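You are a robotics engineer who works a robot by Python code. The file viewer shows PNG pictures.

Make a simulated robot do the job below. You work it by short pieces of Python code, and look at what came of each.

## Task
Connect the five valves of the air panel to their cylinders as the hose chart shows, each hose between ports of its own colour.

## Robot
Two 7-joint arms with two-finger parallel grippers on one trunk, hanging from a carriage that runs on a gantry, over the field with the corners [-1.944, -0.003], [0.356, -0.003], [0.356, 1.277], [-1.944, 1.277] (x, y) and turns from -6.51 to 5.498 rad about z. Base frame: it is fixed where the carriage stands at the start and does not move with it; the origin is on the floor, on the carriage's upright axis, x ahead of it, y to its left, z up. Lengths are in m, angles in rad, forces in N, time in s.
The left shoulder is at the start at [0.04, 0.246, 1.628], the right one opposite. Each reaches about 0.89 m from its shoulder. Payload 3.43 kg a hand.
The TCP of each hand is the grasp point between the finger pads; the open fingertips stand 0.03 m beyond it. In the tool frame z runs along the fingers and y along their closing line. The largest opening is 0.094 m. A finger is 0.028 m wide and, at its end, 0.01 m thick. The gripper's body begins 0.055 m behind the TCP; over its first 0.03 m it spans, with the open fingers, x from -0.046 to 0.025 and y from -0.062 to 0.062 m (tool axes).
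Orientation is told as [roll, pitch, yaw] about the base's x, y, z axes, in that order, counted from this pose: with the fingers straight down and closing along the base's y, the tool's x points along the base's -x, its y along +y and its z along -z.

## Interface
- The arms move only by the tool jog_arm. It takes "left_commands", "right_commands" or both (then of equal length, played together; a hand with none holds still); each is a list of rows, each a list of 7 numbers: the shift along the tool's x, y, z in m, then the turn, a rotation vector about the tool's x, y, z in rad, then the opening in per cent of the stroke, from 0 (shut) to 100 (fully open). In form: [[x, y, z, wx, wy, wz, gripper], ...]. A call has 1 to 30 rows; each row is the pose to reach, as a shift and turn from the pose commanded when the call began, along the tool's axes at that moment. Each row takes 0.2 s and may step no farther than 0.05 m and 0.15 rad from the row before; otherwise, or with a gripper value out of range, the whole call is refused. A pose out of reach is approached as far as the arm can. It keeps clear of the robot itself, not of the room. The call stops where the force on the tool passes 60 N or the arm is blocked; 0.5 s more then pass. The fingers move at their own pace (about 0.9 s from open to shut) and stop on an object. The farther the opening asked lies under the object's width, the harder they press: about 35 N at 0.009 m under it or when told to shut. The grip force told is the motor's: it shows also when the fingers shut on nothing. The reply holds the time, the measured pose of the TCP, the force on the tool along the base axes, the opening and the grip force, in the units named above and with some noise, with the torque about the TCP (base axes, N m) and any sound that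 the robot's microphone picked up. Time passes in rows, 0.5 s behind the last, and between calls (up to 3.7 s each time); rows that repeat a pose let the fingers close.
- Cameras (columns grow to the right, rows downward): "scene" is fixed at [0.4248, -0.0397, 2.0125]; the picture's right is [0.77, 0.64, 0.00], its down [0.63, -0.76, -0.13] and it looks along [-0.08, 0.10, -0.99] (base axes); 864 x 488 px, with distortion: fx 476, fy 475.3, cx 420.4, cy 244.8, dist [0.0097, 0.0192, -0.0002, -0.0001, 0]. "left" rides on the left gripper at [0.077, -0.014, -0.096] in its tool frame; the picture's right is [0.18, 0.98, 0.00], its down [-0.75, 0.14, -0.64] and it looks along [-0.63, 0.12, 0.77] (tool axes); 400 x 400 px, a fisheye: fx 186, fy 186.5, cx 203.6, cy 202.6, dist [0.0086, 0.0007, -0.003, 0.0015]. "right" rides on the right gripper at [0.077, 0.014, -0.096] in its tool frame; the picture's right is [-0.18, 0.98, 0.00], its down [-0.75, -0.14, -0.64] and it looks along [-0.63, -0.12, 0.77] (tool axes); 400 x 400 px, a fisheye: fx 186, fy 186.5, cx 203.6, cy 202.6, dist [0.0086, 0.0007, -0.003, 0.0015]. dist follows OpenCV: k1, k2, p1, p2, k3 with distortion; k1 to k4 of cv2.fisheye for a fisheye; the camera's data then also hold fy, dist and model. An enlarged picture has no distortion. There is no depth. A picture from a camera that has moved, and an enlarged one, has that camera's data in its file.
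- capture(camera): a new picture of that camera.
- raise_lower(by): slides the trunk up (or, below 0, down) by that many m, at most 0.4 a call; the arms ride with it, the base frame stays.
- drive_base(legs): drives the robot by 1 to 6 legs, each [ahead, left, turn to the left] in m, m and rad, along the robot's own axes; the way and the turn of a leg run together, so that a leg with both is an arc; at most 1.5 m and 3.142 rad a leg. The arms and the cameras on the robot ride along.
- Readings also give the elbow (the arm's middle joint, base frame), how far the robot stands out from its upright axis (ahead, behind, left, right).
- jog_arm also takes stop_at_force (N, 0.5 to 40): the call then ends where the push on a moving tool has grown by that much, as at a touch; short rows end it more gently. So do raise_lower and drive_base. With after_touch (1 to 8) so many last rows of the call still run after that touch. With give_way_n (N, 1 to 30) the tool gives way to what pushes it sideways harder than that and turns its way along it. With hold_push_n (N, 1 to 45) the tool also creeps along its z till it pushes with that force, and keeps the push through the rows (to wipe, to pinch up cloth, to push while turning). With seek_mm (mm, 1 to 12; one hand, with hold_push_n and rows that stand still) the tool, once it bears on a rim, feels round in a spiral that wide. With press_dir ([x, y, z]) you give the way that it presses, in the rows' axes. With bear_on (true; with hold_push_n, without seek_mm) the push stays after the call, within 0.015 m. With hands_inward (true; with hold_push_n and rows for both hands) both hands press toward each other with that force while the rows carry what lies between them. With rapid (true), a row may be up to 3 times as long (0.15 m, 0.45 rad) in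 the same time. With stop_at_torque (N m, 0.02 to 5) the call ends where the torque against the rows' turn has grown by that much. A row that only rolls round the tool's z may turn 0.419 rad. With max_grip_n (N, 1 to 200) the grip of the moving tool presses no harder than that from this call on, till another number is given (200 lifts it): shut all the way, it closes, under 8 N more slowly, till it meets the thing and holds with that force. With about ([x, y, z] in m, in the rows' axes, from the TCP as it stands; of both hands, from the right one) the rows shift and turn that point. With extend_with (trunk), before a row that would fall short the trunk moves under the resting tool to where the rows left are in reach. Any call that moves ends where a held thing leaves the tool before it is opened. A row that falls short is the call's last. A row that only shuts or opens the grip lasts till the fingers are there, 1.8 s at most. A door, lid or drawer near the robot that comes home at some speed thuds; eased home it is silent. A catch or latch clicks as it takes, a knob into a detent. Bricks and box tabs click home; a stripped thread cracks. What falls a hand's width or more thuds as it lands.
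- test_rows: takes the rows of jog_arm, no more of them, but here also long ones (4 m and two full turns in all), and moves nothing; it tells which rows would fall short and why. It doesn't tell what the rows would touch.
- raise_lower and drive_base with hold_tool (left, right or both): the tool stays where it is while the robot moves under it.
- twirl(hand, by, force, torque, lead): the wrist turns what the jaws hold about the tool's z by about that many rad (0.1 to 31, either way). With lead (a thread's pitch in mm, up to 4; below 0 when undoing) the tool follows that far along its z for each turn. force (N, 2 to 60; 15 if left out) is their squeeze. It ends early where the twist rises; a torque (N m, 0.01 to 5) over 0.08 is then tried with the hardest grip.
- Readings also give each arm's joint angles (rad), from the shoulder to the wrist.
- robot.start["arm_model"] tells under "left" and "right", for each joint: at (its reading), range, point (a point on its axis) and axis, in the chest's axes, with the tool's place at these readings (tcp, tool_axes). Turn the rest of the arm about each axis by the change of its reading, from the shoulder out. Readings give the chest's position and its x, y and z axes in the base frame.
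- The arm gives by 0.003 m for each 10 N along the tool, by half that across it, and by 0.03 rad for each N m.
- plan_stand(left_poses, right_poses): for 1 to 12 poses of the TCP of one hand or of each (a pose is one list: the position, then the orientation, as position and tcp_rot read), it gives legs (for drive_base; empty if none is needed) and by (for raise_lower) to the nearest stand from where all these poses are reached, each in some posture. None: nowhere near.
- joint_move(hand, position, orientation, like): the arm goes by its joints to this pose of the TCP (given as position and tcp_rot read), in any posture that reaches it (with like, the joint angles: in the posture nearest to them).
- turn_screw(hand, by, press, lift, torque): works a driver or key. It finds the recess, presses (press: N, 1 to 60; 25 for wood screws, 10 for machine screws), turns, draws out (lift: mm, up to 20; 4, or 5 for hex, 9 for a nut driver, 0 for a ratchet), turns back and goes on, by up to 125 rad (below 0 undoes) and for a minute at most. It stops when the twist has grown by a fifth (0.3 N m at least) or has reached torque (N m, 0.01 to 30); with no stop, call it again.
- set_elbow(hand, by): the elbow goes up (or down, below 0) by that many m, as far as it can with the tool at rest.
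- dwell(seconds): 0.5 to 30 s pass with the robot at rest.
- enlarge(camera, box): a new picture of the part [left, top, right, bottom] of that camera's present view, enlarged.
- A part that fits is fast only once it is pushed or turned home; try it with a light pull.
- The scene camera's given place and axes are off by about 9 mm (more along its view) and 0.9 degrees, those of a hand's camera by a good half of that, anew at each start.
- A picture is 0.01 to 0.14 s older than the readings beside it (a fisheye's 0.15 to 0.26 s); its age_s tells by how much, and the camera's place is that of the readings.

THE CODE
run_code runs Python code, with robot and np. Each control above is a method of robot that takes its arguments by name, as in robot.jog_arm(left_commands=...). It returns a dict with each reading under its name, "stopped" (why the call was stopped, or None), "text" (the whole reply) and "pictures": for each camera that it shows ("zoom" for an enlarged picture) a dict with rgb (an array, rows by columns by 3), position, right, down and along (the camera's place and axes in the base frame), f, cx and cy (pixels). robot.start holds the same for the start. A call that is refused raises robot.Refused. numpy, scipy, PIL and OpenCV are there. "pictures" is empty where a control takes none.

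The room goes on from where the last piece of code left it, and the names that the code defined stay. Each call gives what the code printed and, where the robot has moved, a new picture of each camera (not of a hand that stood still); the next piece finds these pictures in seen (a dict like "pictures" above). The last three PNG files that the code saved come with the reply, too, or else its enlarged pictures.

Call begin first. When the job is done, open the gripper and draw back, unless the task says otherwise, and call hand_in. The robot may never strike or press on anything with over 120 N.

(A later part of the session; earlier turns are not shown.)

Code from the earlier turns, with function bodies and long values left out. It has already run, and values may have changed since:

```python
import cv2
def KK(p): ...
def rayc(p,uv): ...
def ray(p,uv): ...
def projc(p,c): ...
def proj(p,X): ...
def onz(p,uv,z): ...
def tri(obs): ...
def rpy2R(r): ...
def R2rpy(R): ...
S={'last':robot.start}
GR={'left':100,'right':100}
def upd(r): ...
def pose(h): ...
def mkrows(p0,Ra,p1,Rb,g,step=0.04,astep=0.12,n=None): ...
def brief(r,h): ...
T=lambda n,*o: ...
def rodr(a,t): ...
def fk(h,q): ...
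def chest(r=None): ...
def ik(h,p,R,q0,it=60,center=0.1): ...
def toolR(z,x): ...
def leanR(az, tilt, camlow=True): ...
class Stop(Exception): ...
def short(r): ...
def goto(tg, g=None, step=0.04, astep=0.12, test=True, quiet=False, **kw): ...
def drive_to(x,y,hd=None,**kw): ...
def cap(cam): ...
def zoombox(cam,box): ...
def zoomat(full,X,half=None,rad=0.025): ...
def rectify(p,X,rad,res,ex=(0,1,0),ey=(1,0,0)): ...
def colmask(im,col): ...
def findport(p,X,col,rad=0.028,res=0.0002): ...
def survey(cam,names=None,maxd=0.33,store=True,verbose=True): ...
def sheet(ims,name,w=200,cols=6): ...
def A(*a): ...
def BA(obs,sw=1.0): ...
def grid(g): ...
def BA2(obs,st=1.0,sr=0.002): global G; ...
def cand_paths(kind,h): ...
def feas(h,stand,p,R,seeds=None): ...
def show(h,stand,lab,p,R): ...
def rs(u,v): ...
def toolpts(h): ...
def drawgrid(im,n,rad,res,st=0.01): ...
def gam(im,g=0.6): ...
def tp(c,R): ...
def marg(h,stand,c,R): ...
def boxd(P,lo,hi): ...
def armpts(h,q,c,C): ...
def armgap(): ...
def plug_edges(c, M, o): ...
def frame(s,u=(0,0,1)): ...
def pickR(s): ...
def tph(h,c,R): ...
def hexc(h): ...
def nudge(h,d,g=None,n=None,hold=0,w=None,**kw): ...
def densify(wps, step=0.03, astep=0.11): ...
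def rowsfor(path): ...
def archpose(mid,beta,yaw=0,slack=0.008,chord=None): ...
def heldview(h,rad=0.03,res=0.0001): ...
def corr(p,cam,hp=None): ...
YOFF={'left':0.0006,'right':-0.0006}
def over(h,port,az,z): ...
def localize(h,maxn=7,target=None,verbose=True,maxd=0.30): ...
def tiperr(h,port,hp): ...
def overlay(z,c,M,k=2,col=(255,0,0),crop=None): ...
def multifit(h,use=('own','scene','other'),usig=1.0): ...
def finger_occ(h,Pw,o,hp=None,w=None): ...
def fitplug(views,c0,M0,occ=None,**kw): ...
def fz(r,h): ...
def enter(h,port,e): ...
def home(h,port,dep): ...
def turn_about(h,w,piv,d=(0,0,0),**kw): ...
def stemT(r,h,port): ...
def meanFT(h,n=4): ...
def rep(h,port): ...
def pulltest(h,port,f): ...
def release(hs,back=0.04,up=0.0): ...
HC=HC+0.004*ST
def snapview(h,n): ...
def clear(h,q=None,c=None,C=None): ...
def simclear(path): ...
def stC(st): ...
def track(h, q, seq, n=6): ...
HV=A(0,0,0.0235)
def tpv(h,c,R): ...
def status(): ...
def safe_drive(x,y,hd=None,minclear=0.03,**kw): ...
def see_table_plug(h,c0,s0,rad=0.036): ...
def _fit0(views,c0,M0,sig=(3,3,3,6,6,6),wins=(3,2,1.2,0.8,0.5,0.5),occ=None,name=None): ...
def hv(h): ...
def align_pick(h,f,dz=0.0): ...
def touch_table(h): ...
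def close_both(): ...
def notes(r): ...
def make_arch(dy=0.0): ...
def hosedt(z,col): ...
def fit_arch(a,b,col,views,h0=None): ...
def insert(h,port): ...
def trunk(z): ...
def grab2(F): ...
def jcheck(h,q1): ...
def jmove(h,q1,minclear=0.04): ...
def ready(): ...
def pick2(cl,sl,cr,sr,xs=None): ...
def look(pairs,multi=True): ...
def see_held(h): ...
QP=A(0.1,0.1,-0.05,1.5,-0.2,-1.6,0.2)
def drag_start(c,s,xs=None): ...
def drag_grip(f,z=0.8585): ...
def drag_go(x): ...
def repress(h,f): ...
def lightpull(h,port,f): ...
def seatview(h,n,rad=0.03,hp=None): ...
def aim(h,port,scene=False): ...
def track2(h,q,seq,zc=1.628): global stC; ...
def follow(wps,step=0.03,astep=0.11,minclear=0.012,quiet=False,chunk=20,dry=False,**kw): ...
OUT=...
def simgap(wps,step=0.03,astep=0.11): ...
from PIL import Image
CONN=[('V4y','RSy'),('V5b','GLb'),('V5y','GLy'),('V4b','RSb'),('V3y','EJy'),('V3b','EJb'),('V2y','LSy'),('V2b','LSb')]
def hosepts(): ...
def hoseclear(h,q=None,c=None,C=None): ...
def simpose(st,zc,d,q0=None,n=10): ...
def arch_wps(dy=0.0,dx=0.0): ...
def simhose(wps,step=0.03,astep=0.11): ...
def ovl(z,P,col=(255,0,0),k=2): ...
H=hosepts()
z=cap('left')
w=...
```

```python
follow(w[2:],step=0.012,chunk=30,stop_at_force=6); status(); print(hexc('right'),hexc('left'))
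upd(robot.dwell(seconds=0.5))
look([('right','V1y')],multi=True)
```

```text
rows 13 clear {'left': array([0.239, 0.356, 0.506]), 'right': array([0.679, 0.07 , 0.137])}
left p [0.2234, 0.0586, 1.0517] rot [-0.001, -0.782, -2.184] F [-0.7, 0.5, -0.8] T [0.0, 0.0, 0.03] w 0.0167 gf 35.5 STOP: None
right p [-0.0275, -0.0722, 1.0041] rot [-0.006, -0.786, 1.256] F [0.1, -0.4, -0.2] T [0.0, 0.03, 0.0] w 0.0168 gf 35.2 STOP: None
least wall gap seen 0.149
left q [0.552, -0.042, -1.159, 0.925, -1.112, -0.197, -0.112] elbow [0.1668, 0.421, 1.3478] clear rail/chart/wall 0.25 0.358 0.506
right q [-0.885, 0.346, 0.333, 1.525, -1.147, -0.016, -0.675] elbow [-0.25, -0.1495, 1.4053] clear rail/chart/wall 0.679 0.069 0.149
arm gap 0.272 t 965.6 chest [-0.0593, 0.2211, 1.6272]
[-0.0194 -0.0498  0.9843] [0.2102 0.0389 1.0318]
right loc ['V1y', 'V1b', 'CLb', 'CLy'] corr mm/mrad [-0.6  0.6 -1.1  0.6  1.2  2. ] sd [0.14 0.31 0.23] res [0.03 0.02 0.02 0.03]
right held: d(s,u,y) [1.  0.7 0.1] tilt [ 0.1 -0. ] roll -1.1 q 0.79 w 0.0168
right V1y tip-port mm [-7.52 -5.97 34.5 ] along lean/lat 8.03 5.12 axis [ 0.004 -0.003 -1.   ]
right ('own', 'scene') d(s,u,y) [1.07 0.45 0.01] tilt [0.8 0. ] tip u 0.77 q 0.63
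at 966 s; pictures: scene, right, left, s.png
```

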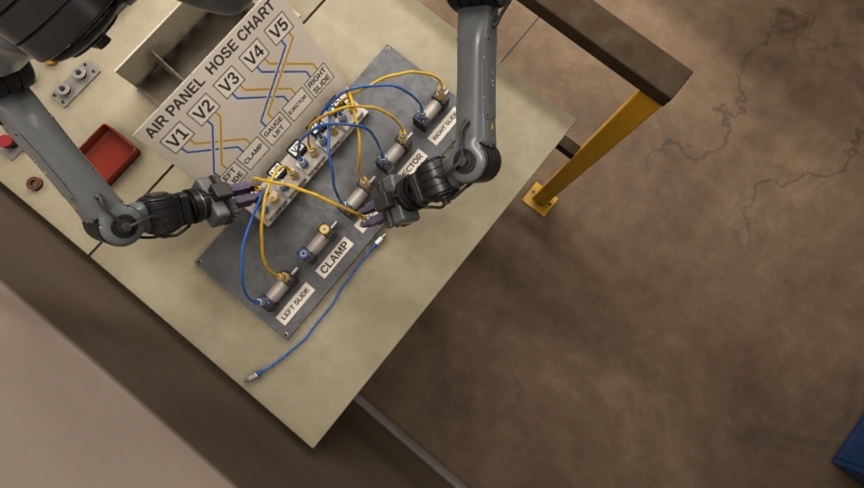

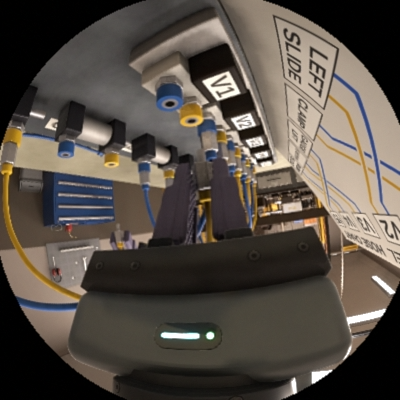

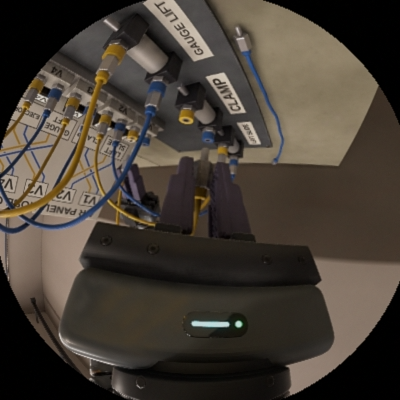

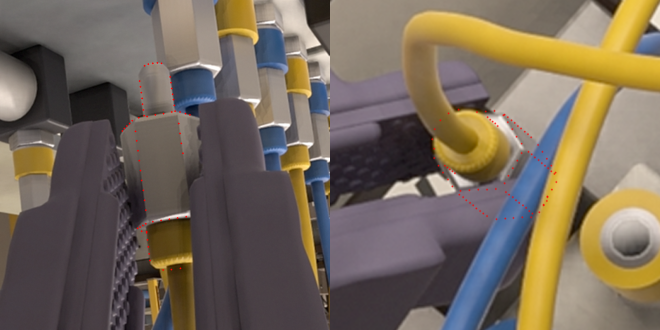

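```python
r=nudge('right',A(0.0075,0.006,-0.0185),n=5,hold=2,stop_at_force=6); brief(r,'right'); upd(robot.dwell(seconds=0.5))
out=insert('right','V1y'); Image.fromarray(out).save('s.png'); status()
```

```text
right p [-0.0197, -0.0659, 0.9871] rot [-0.005, -0.786, 1.256] F [0.2, -0.6, 0.2] T [-0.02, 0.02, 0.01] w 0.0168 gf 35.0 STOP: None
right loc ['V1y', 'V1b', 'CLb', 'CLy'] corr mm/mrad [-0.3  0.3 -1.  -0.6 -0.1  0.1] sd [0.15 0.29 0.2 ] res [0.04 0.04 0.02 0.02]
right V1y tip-port mm [ 0.39  0.05 17.54] along lean/lat -0.17 -0.43 axis [ 0.004 -0.002 -1.   ]
right loc ['V1y', 'V1b', 'CLb', 'CLy'] corr mm/mrad [-1.1 -0.6 -0.  -1.6 -0.3 -1.1] sd [0.16 0.28 0.18] res [0.02 0.02 0.03 0.03]
right V1y tip-port mm [1.47 0.02 9.34] along lean/lat -0.48 -1.43 axis [ 0.004 -0.003 -1.   ]
['stopped in row 10 (right hand): the force on the tool change']
right V1y entry depth mm 4.9 F [-0.4, -0.3, -4.0] False
['heard: snap']
right push F [ 0.59 -0.59 17.84] hex z 0.9363 [0.05 0.05 0.02]
right light pull F [ 0.21 -0.81 -4.77] OK
right repress [-1.82 -0.87 15.66] rest [-1.12 -2.39  2.15]
left q [0.552, -0.04, -1.159, 0.929, -1.114, -0.197, -0.11] elbow [0.1724, 0.4216, 1.345] clear rail/chart/wall 0.249 0.358 0.505
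right q [-0.75, 0.349, 0.248, 1.309, -1.103, 0.002, -0.773] elbow [-0.215, -0.1464, 1.375] clear rail/chart/wall 0.675 0.047 0.154
arm gap 0.272 t 980.8 chest [-0.0591, 0.2197, 1.6262]
at 981 s; pictures: scene, right, s.png
```

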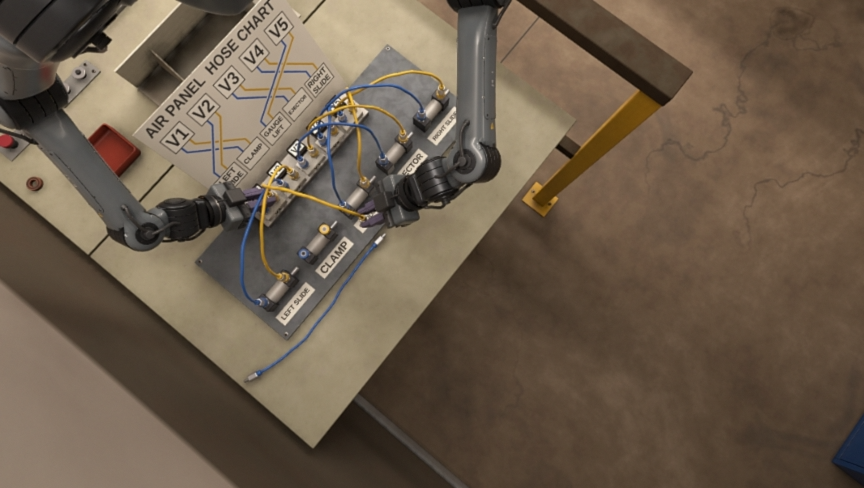

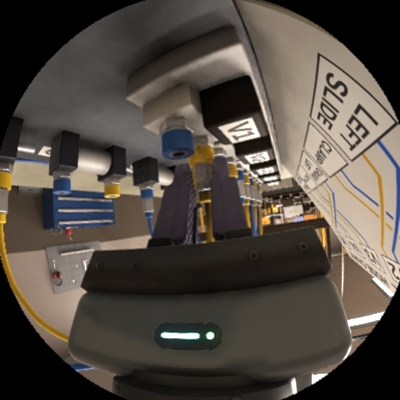

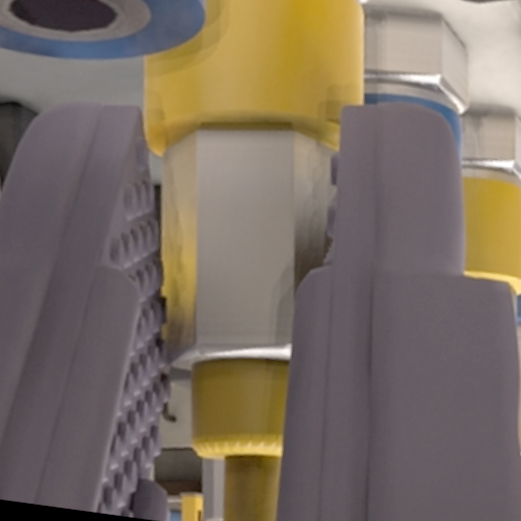

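```python
release(['right'],back=0.035); status(); print(hexc('right'))
im=seatview('right','V1y'); Image.fromarray(im).save('s.png')
for w_ in OUT:
    p_,R_=w_['right']; print(p_.round(3),R_[:,2].round(2),R_[:,0].round(2))
w=[{'right':over('right',(-0.032,-0.08),-108,1.03)},{'right':over('right',(-0.025,-0.085),-105,1.12)},{'right':over('right',(0.0,-0.09),-102,1.135)},
   {'right':over('right',(0.12,-0.10),-97,1.135)}]+OUT[-2:]
print(simhose(w),min(simgap(w))); follow(w,dry=True)
```

```text
[0.0271] []
left q [0.552, -0.04, -1.159, 0.927, -1.114, -0.197, -0.112] elbow [0.1724, 0.4216, 1.345] clear rail/chart/wall 0.249 0.358 0.506
right q [-0.817, 0.384, 0.302, 1.381, -1.141, 0.031, -0.737] elbow [-0.2298, -0.1609, 1.3934] clear rail/chart/wall 0.698 0.062 0.132
arm gap 0.288 t 983.9 chest [-0.0591, 0.22, 1.6262]
[-0.0213 -0.0659  0.9589]
[-0.033 -0.078  1.04 ] [ 0.12  0.7  -0.71] [-0.12 -0.7  -0.71]
[-0.024 -0.088  1.11 ] [ 0.1   0.7  -0.71] [-0.1  -0.7  -0.71]
[-0.003 -0.099  1.145] [ 0.06  0.7  -0.71] [-0.06 -0.7  -0.71]
[ 0.119 -0.114  1.145] [ 0.02  0.71 -0.71] [-0.02 -0.71 -0.71]
[ 0.239 -0.134  1.1  ] [ 0.02  0.71 -0.71] [-0.02 -0.71 -0.71]
[ 0.365 -0.127  1.08 ] [ 0.09  0.15 -0.98] [-0.49 -0.85 -0.17]
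{'right': (0.049, 31, [0.038, -0.09, 1.086])} 0.16
rows 27 clear {'right': array([0.696, 0.073, 0.067])}
every row is in reach
at 984 s; pictures: scene, right, s.png
```

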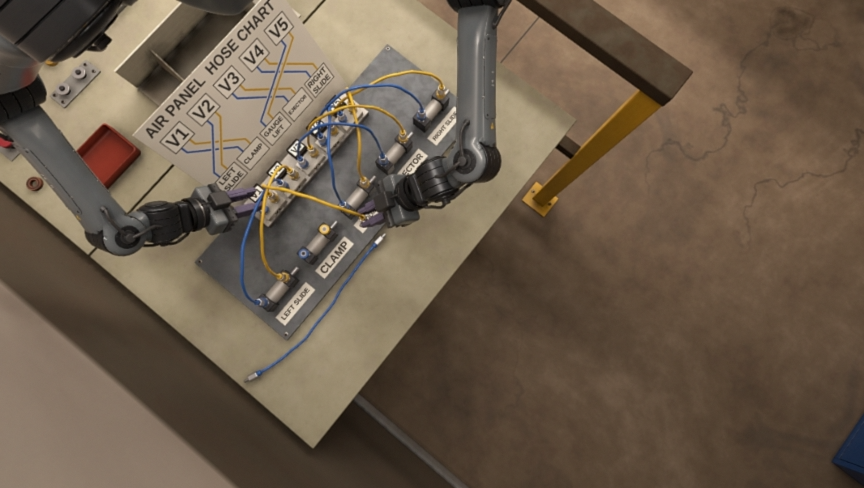

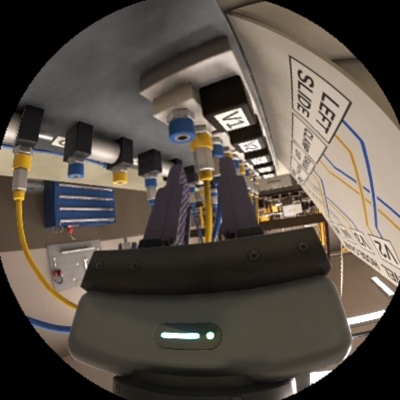

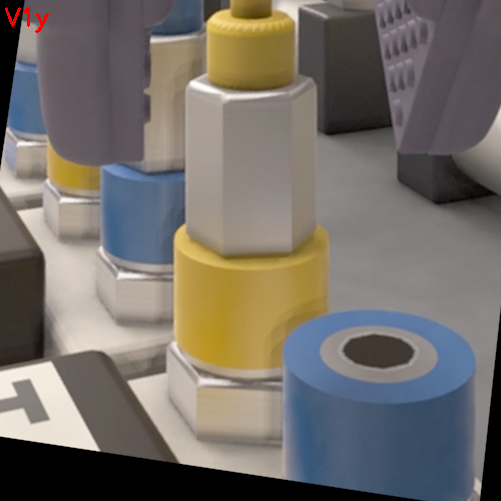

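```python
follow(w,step=0.02,chunk=8,stop_at_force=8) if False else follow(w,step=0.02,chunk=8); status()
m=jcheck('right',QP)
```

```text
rows 33 clear {'right': array([0.696, 0.07 , 0.065])}
right p [0.3647, -0.1278, 1.0793] rot [-0.002, -0.181, 1.041] F [0.4, 0.6, 0.0] T [0.02, -0.01, 0.03] w 0.0271 gf 0.1 STOP: None
least wall gap seen 0.093
left q [0.553, -0.042, -1.159, 0.923, -1.112, -0.195, -0.113] elbow [0.1688, 0.4219, 1.3449] clear rail/chart/wall 0.25 0.358 0.507
right q [0.246, 0.754, -0.435, 1.442, -1.239, -0.613, 0.518] elbow [0.0622, -0.2486, 1.3852] clear rail/chart/wall 0.697 0.377 0.147
arm gap 0.161 t 992.7 chest [-0.0607, 0.2214, 1.6277]
right clear [0.603 0.293 0.147] gap 0.091 tcp min [ 0.3636 -0.1276  1.0791] max [ 0.4547 -0.0541  1.0909] end [ 0.4015 -0.0541  1.0825]
at 993 s; pictures: scene, right
```

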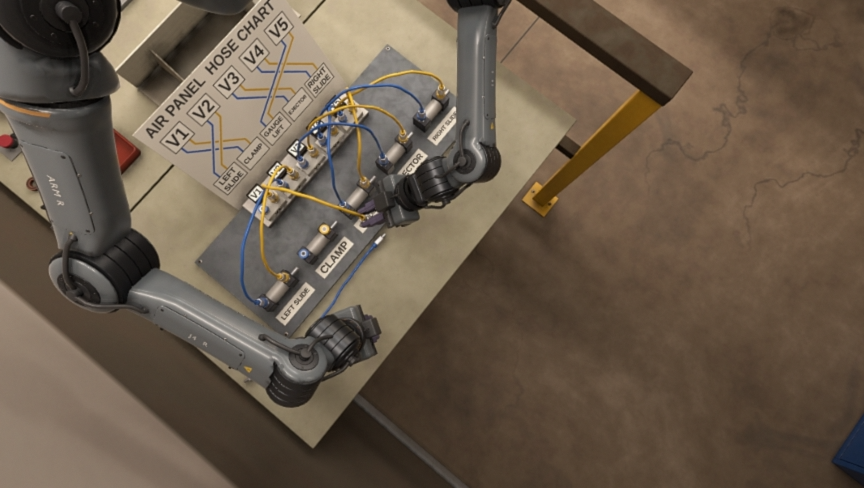

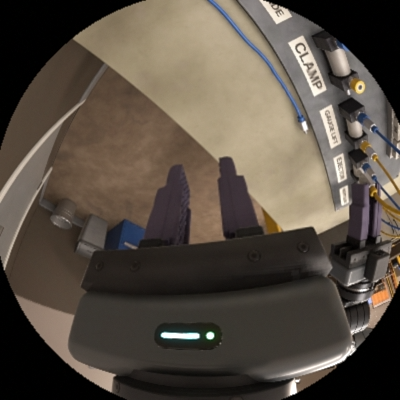

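```python
jmove('right',QP); status()
cur={'left':pose('left')}
for st in [(0.07,0.02,0),(0.05,0.02,0),(0.03,0.04,0),(0.05,0.02,-0.2)]:
    print(st, 'right clear',clear('right',None,*stC(st)),hoseclear('right',None,*stC(st)))
    q=simpose(st,1.628,cur)
    q=simpose(st,1.628,{'left':over('left','CLy',15,0.935)},q0=q)
    c,C=stC(st); a,ra=armpts('left',q['left'],c,C); b,rb=armpts('right',S['last']['right_joint angles'],c,C); print('   gap',(np.linalg.norm(a[:,None]-b[None],axis=2)-ra[:,None]-rb[None]).min().round(3))
```

```text
right clear [0.603 0.293 0.147] gap 0.091 tcp min [ 0.3636 -0.1276  1.0791] max [ 0.4547 -0.0541  1.0909] end [ 0.4015 -0.0541  1.0825]
[] None [0.105, 0.098, -0.019, 1.499, -0.363, -1.606, 0.333]
left q [0.552, -0.04, -1.159, 0.929, -1.114, -0.199, -0.11] elbow [0.1678, 0.4232, 1.3458] clear rail/chart/wall 0.247 0.356 0.507
right q [0.105, 0.098, -0.019, 1.499, -0.363, -1.606, 0.333] elbow [0.045, -0.0579, 1.2915] clear rail/chart/wall 0.602 0.293 0.337
arm gap 0.091 t 994.7 chest [-0.0609, 0.2215, 1.6252]
(0.07, 0.02, 0) right clear (0.799, 0.412, 0.136) (0.179, 7, [0.098, -0.191, 1.076])
   left err 0.0 margin 0.61 q [ 0.44  0.66 -1.46  1.72 -0.86 -0.11  0.04] clear [0.255 0.358 0.328] hose 0.085 (0.085, 31, [0.124, 0.126, 1.055])
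   left err 0.0 margin 0.37 q [ 0.53 -0.   -1.78  0.93 -1.09  0.01 -0.44] clear [0.257 0.264 0.395] hose 0.034 (0.034, 31, [0.131, 0.045, 1.007])
   gap 0.209
(0.05, 0.02, 0) right clear (0.799, 0.396, 0.136) (0.173, 7, [0.098, -0.191, 1.076])
   left err 0.0 margin 0.59 q [ 0.48  0.64 -1.46  1.68 -0.88 -0.08  0.05] clear [0.26  0.358 0.328] hose 0.085 (0.085, 31, [0.124, 0.126, 1.055])
   left err 0.0 margin 0.36 q [ 0.57 -0.03 -1.8   0.88 -1.1   0.07 -0.45] clear [0.263 0.264 0.395] hose 0.034 (0.034, 31, [0.131, 0.045, 1.007])
   gap 0.2
(0.03, 0.04, 0) right clear (0.779, 0.377, 0.156) (0.163, 7, [0.093, -0.182, 1.08])
   left err 0.0 margin 0.57 q [ 0.52  0.57 -1.46  1.62 -0.89 -0.06  0.07] clear [0.256 0.358 0.346] hose 0.085 (0.085, 31, [0.124, 0.126, 1.055])
   left err 0.0001 margin 0.27 q [ 0.6  -0.14 -1.84  0.72 -1.12  0.15 -0.48] clear [0.261 0.264 0.395] hose 0.034 (0.034, 31, [0.131, 0.045, 1.007])
   gap 0.172
(0.05, 0.02, -0.2) right clear (0.846, 0.356, 0.069) (0.171, 7, [0.093, -0.182, 1.08])
   left err 0.0 margin 0.72 q [ 0.31  0.79 -1.34  1.78 -0.75 -0.11  0.05] clear [0.264 0.358 0.273] hose 0.085 (0.085, 31, [0.124, 0.126, 1.055])
   left err 0.0 margin 0.43 q [ 0.51  0.16 -1.66  1.06 -1.03 -0.01 -0.38] clear [0.264 0.264 0.395] hose 0.034 (0.034, 31, [0.131, 0.045, 1.007])
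   gap 0.259
at 995 s; pictures: scene, right
```

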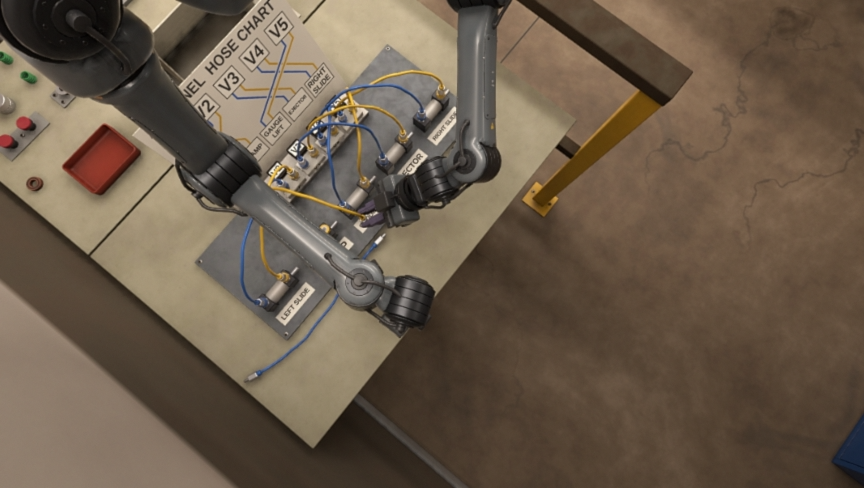

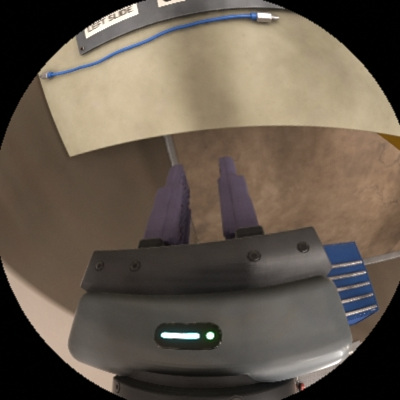

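```python
drive_to(0.07,0.01,hold_tool='left'); upd(robot.dwell(seconds=1.0)); status(); print(hexc('left'))
w=[{'left':over('left',(0.175,0.0),30,1.01)},{'left':over('left',(0.14,-0.024),15,0.99)},{'left':over('left','CLy',15,0.968)}]
print(simhose(w),min(simgap(w))); follow(w+[{'left':over('left','CLy',15,0.928)}],dry=True)
```

```text
drive [0.0662, 0.0133, 1.627] [0.0662, 0.0171, -0.008] None []
left q [0.183, 0.632, -1.08, 1.707, -1.073, -0.229, -0.099] elbow [0.1789, 0.4377, 1.3436] clear rail/chart/wall 0.24 0.355 0.51
right q [0.106, 0.099, -0.021, 1.497, -0.365, -1.606, 0.335] elbow [0.1719, -0.2642, 1.2924] clear rail/chart/wall 0.809 0.409 0.129
arm gap 0.307 t 1001.1 chest [0.0661, 0.0135, 1.627]
[0.2059 0.0462 1.0329]
{'left': (0.039, 31, [0.13, 0.047, 1.019])} 0.2
rows 10 clear {'left': array([0.248, 0.26 , 0.395])}
every row is in reach
at 1001 s; pictures: scene, right, left
```

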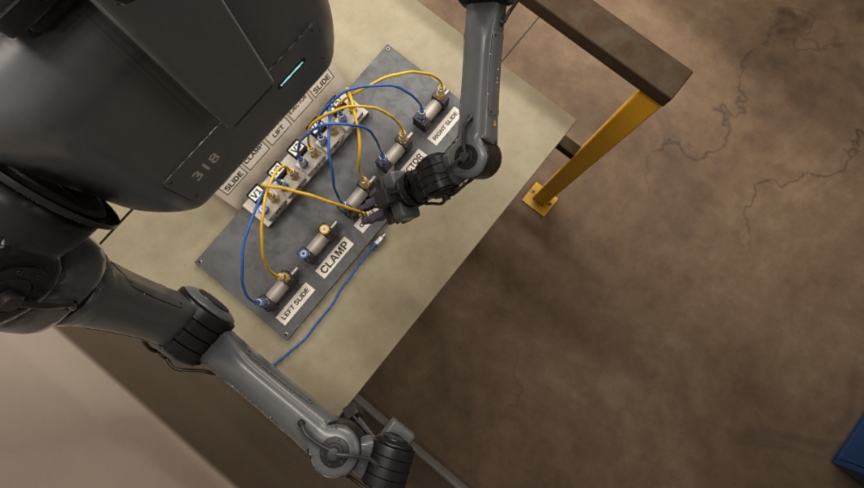

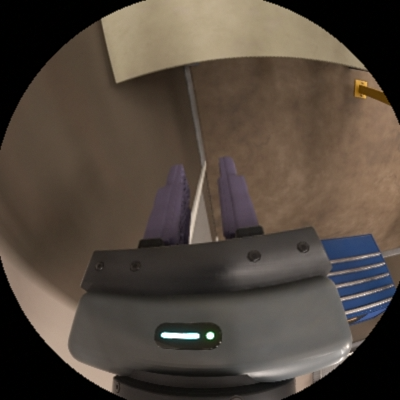

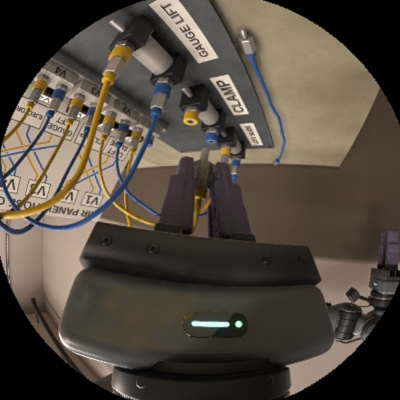

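```python
follow(w,step=0.015); upd(robot.dwell(seconds=0.7)); status()
look([('left','CLy')],multi=True)
```

```text
rows 11 clear {'left': array([0.246, 0.282, 0.395])}
left p [0.1553, -0.0188, 0.9858] rot [-0.001, -0.788, -2.882] F [-0.4, -0.6, -0.6] T [-0.01, 0.02, -0.03] w 0.0167 gf 35.3 STOP: None
least wall gap seen 0.129
left q [0.475, 0.094, -1.566, 1.105, -1.239, -0.171, -0.429] elbow [0.2648, 0.2605, 1.3224] clear rail/chart/wall 0.357 0.281 0.394
right q [0.106, 0.098, -0.019, 1.499, -0.365, -1.607, 0.333] elbow [0.1719, -0.2642, 1.2924] clear rail/chart/wall 0.809 0.408 0.129
arm gap 0.212 t 1004.4 chest [0.0661, 0.0135, 1.6265]
left loc ['CLy', 'CLb'] corr mm/mrad [ 0.1  0.2  0.2  1.5 -0.   1.1] sd [0.51 0.21 0.28] res [0.02 0.02]
left held: d(s,u,y) [ 1.5  0.7 -0.2] tilt [0.1 0.6] roll -0.3 q 0.8 w 0.0167
left CLy tip-port mm [ 0.76  0.93 16.92] along lean/lat 0.93 -0.74 axis [ 0.001 -0.008 -1.   ]
left ('own', 'scene') d(s,u,y) [ 1.42  0.72 -0.05] tilt [0.5 0.3] tip u 0.92 q 0.6
at 1004 s; pictures: scene, left, s.png
```

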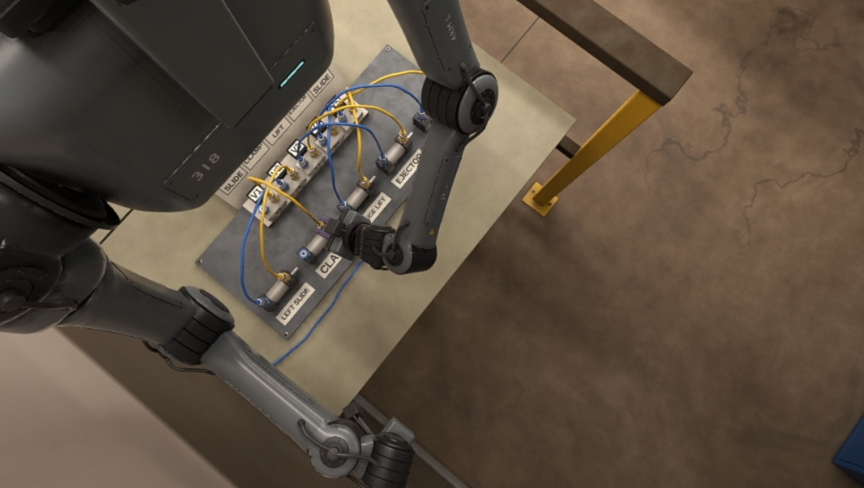

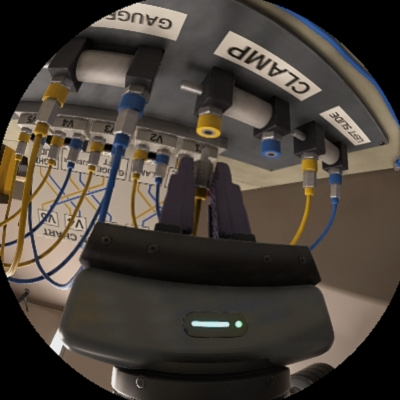

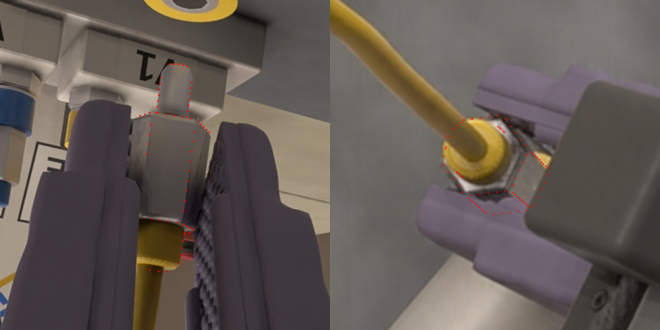

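```python
out=insert('left','CLy'); Image.fromarray(out).save('s.png'); status()
```

```text
left loc ['CLy', 'CLb'] corr mm/mrad [ 0.1  0.2  0.2  1.5 -0.   1.1] sd [0.51 0.21 0.28] res [0.02 0.02]
left CLy tip-port mm [ 0.76  0.94 16.92] along lean/lat 0.94 -0.75 axis [ 0.001 -0.008 -1.   ]
left loc ['CLy', 'CLb'] corr mm/mrad [-0.2  1.5 -0.7  1.8  0.1  0.5] sd [0.51 0.21 0.25] res [0.01 0.01]
left CLy tip-port mm [-0.83 -0.47  8.58] along lean/lat -0.94 0.22 axis [ 0.001 -0.008 -1.   ]
['stopped in row 10 (left hand): the force on the tool changed']
left CLy entry depth mm 5.1 F [-0.4, -0.3, -3.5] False
['heard: snap']
left push F [-1.88  1.66 15.37] hex z 0.936 [-0.03 -0.07  0.04]
left push F [-1.49  2.41 18.53] hex z 0.9373
left light pull F [-1.27 -1.55 -4.09] OK
left repress [-1.41  1.69 15.02] rest [-1.03  1.76  2.48]
left q [0.466, 0.017, -1.604, 0.911, -1.192, -0.115, -0.538] elbow [0.2609, 0.2326, 1.3204] clear rail/chart/wall 0.377 0.266 0.393
right q [0.106, 0.098, -0.019, 1.499, -0.365, -1.607, 0.333] elbow [0.1695, -0.2652, 1.2921] clear rail/chart/wall 0.808 0.409 0.13
arm gap 0.217 t 1018.4 chest [0.0676, 0.0146, 1.6261]
at 1018 s; pictures: scene, left, s.png
```

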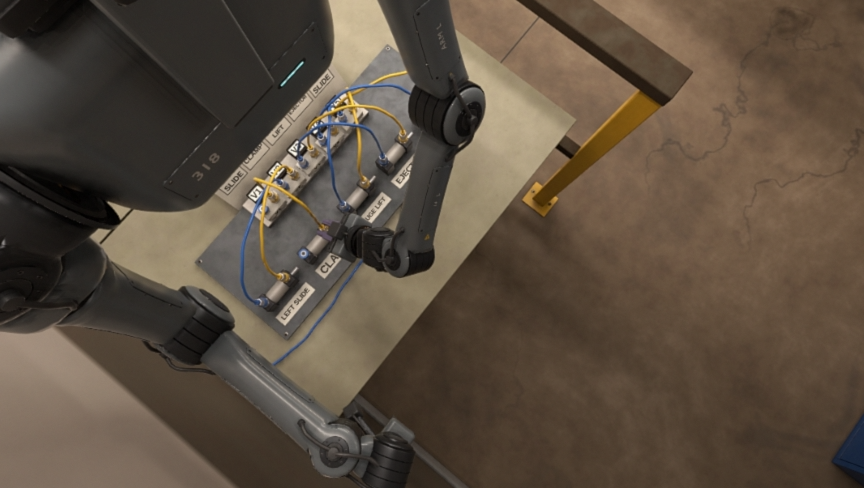

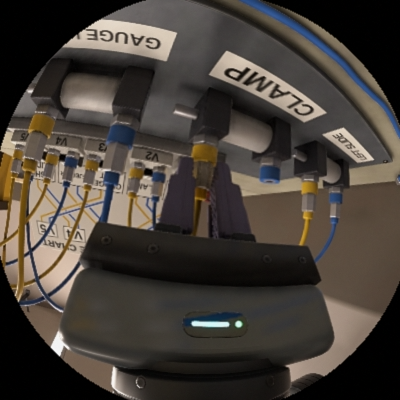

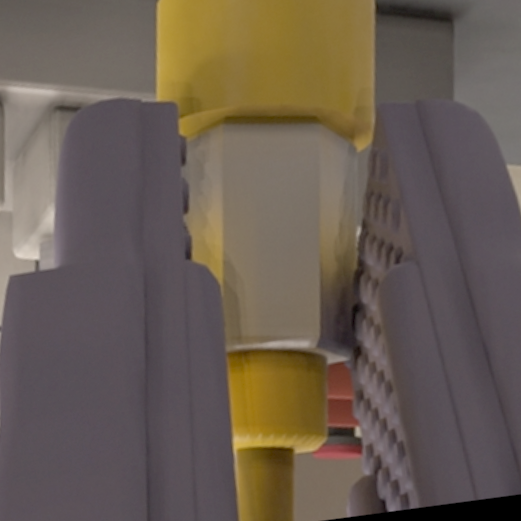

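```python
release(['left'],back=0.035); CONN.append(('V1y','CLy'))
im=seatview('left','CLy'); Image.fromarray(im).save('a.png')
print('HV',HV,'HC',HC,YOFF)
w=[{'left':over('left',(0.21,0.0),30,0.98)},{'left':tpv('left',A(0.275,0.005,0.96),leanR(70,15))}]
print(simhose(w),min(simgap(w))); follow(w); status()
z=zoomat(cap('scene'),A(0.24,-0.18,0.858),rad=0.27)
im,k=rectify(z,A(0.24,-0.18,0.855),0.27,0.0006,ex=A(0,1,0),ey=A(1,0,0)); Image.fromarray(gam(im)[250:700]).save('s.png')
```

```text
[0.0269] []
HV [0.     0.     0.0235] HC [-0.0028  0.      0.0308] {'left': 0.0006, 'right': -0.0006}
{'left': (0.067, 31, [0.13, 0.047, 1.019])} 0.232
rows 11 clear {'left': array([0.283, 0.315, 0.415])}
left p [0.2743, 0.0101, 0.9828] rot [0.0, -0.263, -1.922] F [-0.5, 0.6, 0.5] T [0.0, 0.03, -0.01] w 0.0269 gf 0.0 STOP: None
least wall gap seen 0.13
left q [0.337, 0.377, -1.354, 1.525, -0.81, -0.787, 0.195] elbow [0.2242, 0.3551, 1.3203] clear rail/chart/wall 0.276 0.354 0.43
right q [0.106, 0.098, -0.019, 1.499, -0.365, -1.607, 0.333] elbow [0.1695, -0.2652, 1.2921] clear rail/chart/wall 0.808 0.409 0.13
arm gap 0.233 t 1023.4 chest [0.0677, 0.0145, 1.6261]
at 1023 s; pictures: scene, left, a.png, s.png
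```

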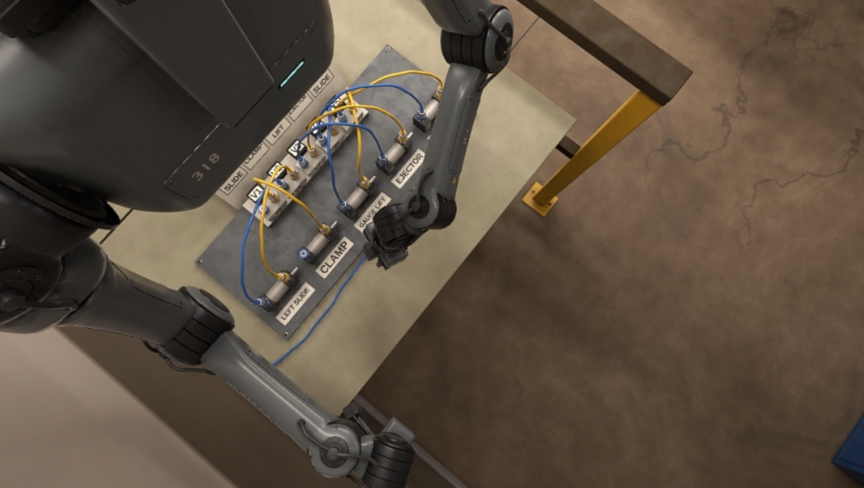

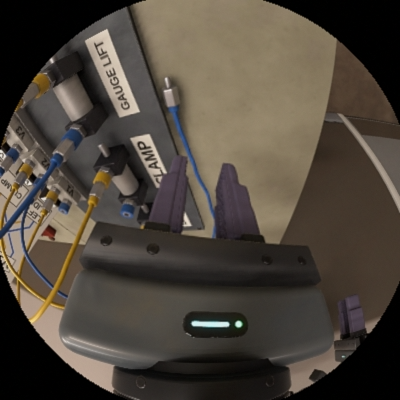

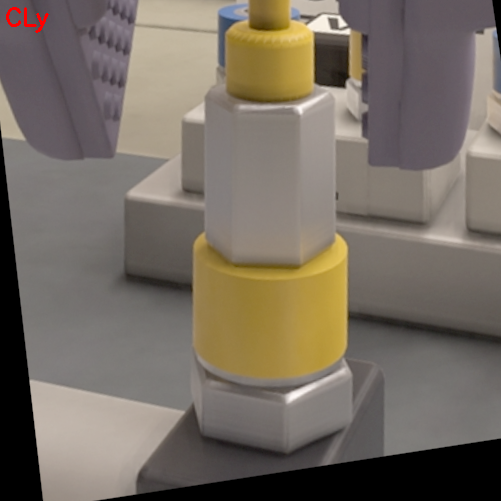

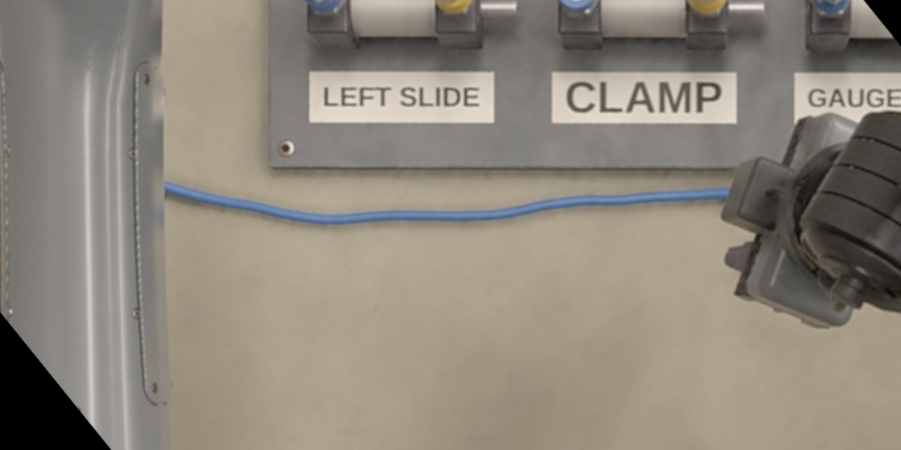

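```python
f=drag_start(A(0.238,0.036,0.858),A(0.0,1,0)); status(); print(hoseclear('left'),hv('left'))
z=zoomat(cap('left'),A(0.235,0.04,0.855),rad=0.06)
im,k=rectify(z,A(0.235,0.04,0.855),0.04,0.0001,ex=A(1,0,0),ey=A(0,-1,0)); im=gam(im).copy()
for x in (0.22,0.225,0.23,0.24,0.25):
    u=int(400+(x-0.235)/0.0001); cv2.line(im,(u,0),(u,800),(255,0,0),1)
Image.fromarray(im).save('a.png')
```

```text
drive [0.0396, 0.0447, 1.6251] [0.0434, 0.0462, -0.007] None []
rows 2 clear {'left': array([0.28 , 0.282, 0.436])}
left p [0.2397, 0.0347, 0.9152] rot [0.0, -0.003, -1.57] F [0.1, 0.1, 0.1] T [-0.02, 0.0, -0.02] w 0.0269 gf 0.0 STOP: None
least wall gap seen 0.16
[0.2378 0.0381 0.858 ] [0.0667 0.9978 0.0033] 0.7325864533439924
left q [0.291, 0.185, -1.433, 1.218, -0.597, -0.991, 0.386] elbow [0.1838, 0.3214, 1.303] clear rail/chart/wall 0.292 0.283 0.436
right q [0.106, 0.098, -0.019, 1.499, -0.365, -1.607, 0.333] elbow [0.1426, -0.2331, 1.2939] clear rail/chart/wall 0.778 0.38 0.16
arm gap 0.216 t 1028.2 chest [0.0395, 0.0447, 1.6251]
(0.049, 31, [0.132, 0.045, 0.993]) [0.2403 0.0348 0.8919]
at 1028 s; pictures: scene, right, left, s.png, a.png
```

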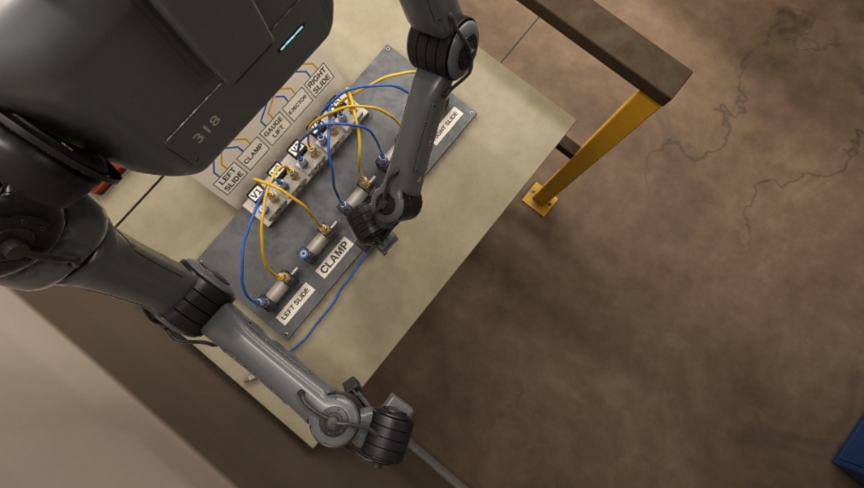

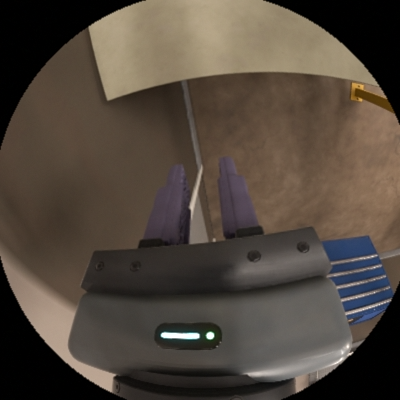

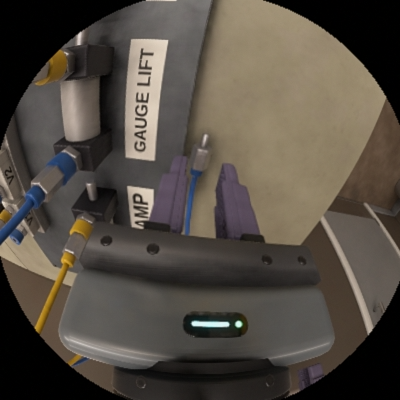

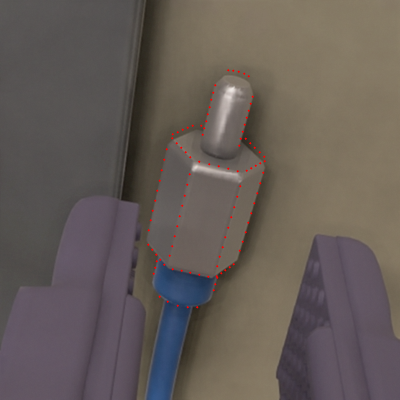

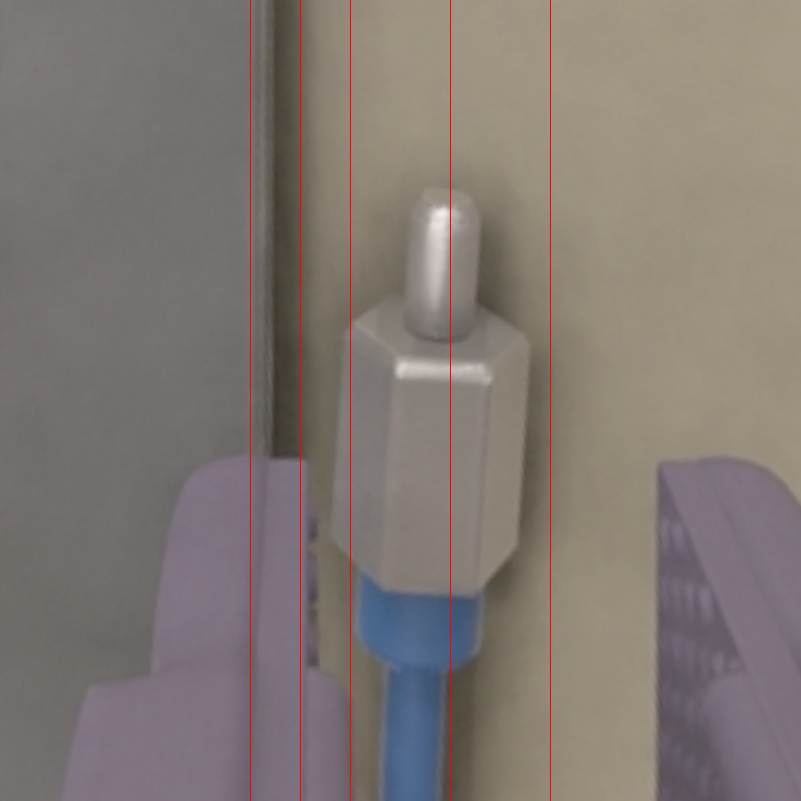

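```python
h='left'
r=nudge(h,(f[0]-hv(h))*A(1,1,0)+A(0,0,0.869-hv(h)[2]),hold=2); print(hv(h))
r=nudge(h,[0,0,-0.009],n=18,stop_at_force=3); brief(r,h); zt=hv(h)[2]; print('touch',hv(h),r['stopped'])
r=nudge(h,[0,0,0.0008],n=1,hold=2); print(hv(h),r['left_contact_force'])
r=nudge(h,[0.022,0,0],n=8,hold=1,stop_at_force=5); brief(r,h); print(hv(h)); upd(robot.dwell(seconds=0.5))
f=see_table_plug('left',hv(h)+A(-0.0045,0,0),A(0.1,1,0)); print(f[0],f[1][:,0],f[2]); sheet(f[3],'s.png',400,1)
```

```text
[0.2359 0.0409 0.8702]
['stopped in row 11 (left hand): the force on the tool changed']
left p [0.2354, 0.039, 0.8905] rot [0.0, -0.003, -1.57] F [0.3, -0.8, -0.2] T [0.02, 0.01, -0.03] w 0.0269 gf 0.1 STOP: stopped in row 11 (left hand): the force on the tool changed by as much as was asked; the commanded pose now lies on the row's line, as far along as the tool got
touch [0.236  0.0389 0.867 ] stopped in row 11 (left hand): the force on the tool changed by as much as was asked; the commanded pose now lies on the row's line, as far along as the tool got
[0.2365 0.0409 0.867 ] [-0.1, 1.2, 0.9]
left p [0.2576, 0.0375, 0.8911] rot [0.0, -0.003, -1.57] F [-0.2, 0.5, 0.1] T [0.04, -0.01, 0.01] w 0.0269 gf 0.3 STOP: None
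[0.2582 0.0374 0.8676]
[0.252  0.0374 0.858 ] [ 0.0054  1.     -0.001 ] 0.703837163105297
at 1035 s; pictures: scene, left, s.png
```

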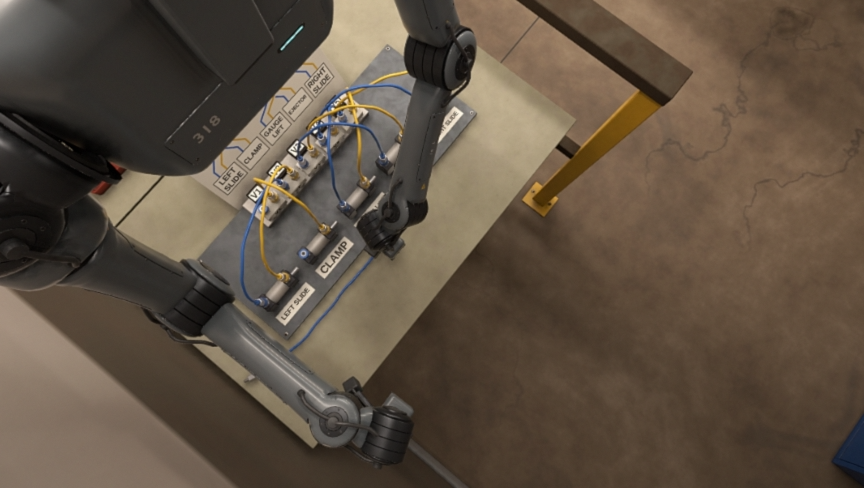

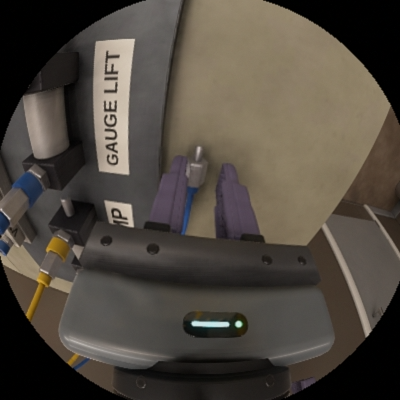

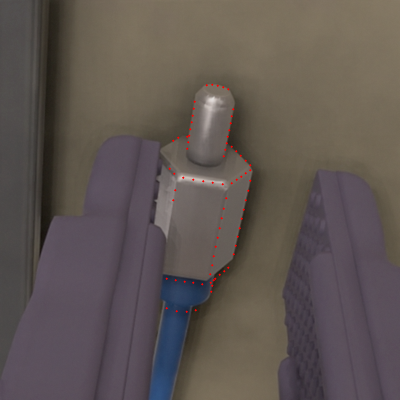

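```python
r=nudge(h,(f[0]-hv(h))*A(1,1,0)+A(0.001,0,0),hold=1)
r=nudge(h,[0,0,0.8585-hv(h)[2]],n=10,hold=1,stop_at_force=4); brief(r,h); print(hv(h))
if hv(h)[2]>0.862: raise Stop('height')
r=nudge(h,[0,0,0],g=0,n=3); brief(r,h)
if not 0.0135<r['left_grip_width']<0.0178: raise Stop('grip')
p=hv(h)
follow([{h:tpv(h,A(p[0]+0.01,p[1]+0.005,0.864),leanR(90,0))},{h:tpv(h,A(0.32,0.06,0.864),leanR(75,0))},{h:tpv(h,A(0.33,0.12,0.864),leanR(85,0))}],step=0.012); status()
```

```text
left p [0.2535, 0.0378, 0.8827] rot [0.0, -0.004, -1.57] F [0.5, 0.2, -0.2] T [-0.03, 0.01, 0.0] w 0.0269 gf 0.0 STOP: None
[0.2541 0.0377 0.8592]
left p [0.2517, 0.0396, 0.8817] rot [0.0, -0.003, -1.57] F [-0.2, -0.1, 0.0] T [0.01, 0.01, -0.01] w 0.0168 gf 34.7 STOP: None
rows 13 clear {'left': array([0.279, 0.287, 0.442])}
left p [0.3315, 0.1196, 0.8878] rot [0.0, 0.003, -1.655] F [-0.3, -0.4, 0.1] T [0.0, -0.02, -0.02] w 0.0168 gf 35.2 STOP: None
least wall gap seen 0.16
left q [0.414, 0.258, -1.391, 1.047, -0.648, -0.763, 0.206] elbow [0.2193, 0.3492, 1.3207] clear rail/chart/wall 0.284 0.359 0.518
right q [0.106, 0.098, -0.019, 1.499, -0.365, -1.607, 0.333] elbow [0.1426, -0.2331, 1.2939] clear rail/chart/wall 0.778 0.38 0.16
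arm gap 0.277 t 1042.5 chest [0.0395, 0.0446, 1.6251]
at 1042 s; pictures: scene, left
```

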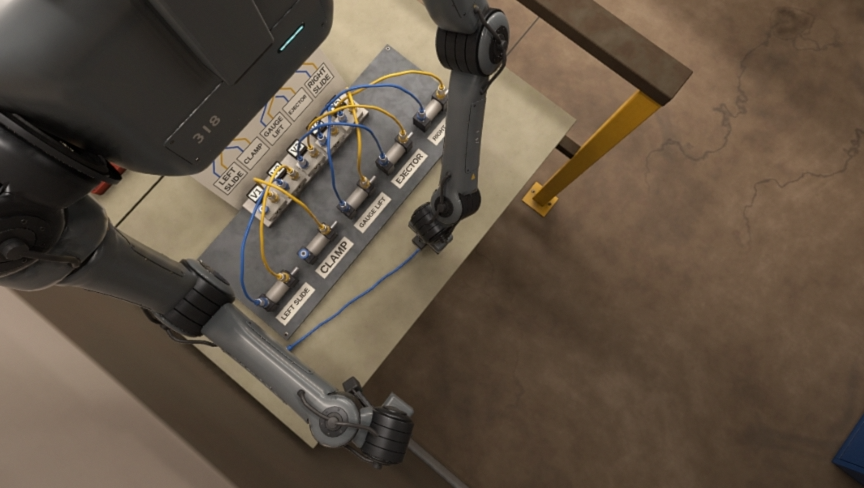

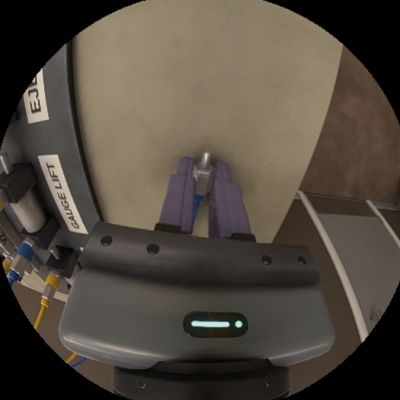

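```python
follow([{h:tpv(h,A(0.335,0.24,0.864),leanR(88,0))}],step=0.015,quiet=True)
c,C=chest(); safe_drive(c[0],c[1]+0.19,stop_at_force=8)
p=hv(h); follow([{h:tpv(h,A(0.315,p[1]+0.03,0.864),leanR(90,0))}],step=0.01,quiet=True)
r=nudge('left',A(0,0,0.8585-hv('left')[2]),n=6,hold=1,stop_at_force=4); cl=hv('left'); print(cl)
r=nudge('left',[0,0,0],g=29,n=3); r=nudge('left',[0,0,0.1],n=4); cl[2]=0.858; status()
ready(); status()
z=zoomat(cap('scene'),A(0.30,0.24,0.858),rad=0.27)
im,k=rectify(z,A(0.30,0.24,0.858),0.27,0.0006,ex=A(0,1,0),ey=A(1,0,0)); Image.fromarray(gam(im)[250:700]).save('s.png')
```

```text
drive [0.0402, 0.2352, 1.6247] [0.0405, 0.236, -0.01] None []
['stopped in row 7 (left hand): the force on the tool changed ']
[0.3146 0.4602 0.8601]
left q [0.368, 0.773, -1.271, 1.632, -0.846, -0.771, 0.421] elbow [0.1887, 0.6978, 1.3837] clear rail/chart/wall 0.039 0.398 0.859
right q [0.106, 0.098, -0.019, 1.501, -0.365, -1.609, 0.333] elbow [0.1447, -0.0432, 1.2922] clear rail/chart/wall 0.589 0.374 0.351
arm gap 0.372 t 1055.7 chest [0.0402, 0.2353, 1.6247]
left clear [0.039 0.398 0.744] gap 0.293 tcp min [0.3137 0.4191 0.9799] max [0.3575 0.459  0.9952] end [0.354  0.4191 0.9952]
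Traceback (most recent call last):
  File "code139", line 6, in <module>
    ready(); status()
    ~~~~~^^
  File "code75", line 3, in ready
    if np.abs(np.array(S['last'][h+'_joint angles'])-QR[h]).max()>0.1: jmove(h,QR[h])
                                                                       ~~~~~^^^^^^^^^
  File "code74", line 10, in jmove
    if m.min()<minclear or P[:,2].min()<0.94 or P[:,0].min()<0.24 or gap<0.02: raise Stop('jmove check')
                                                                               ^^^^^^^^^^^^^^^^^^^^^^^^^
Stop: jmove check
at 1056 s; pictures: scene, right, left
```

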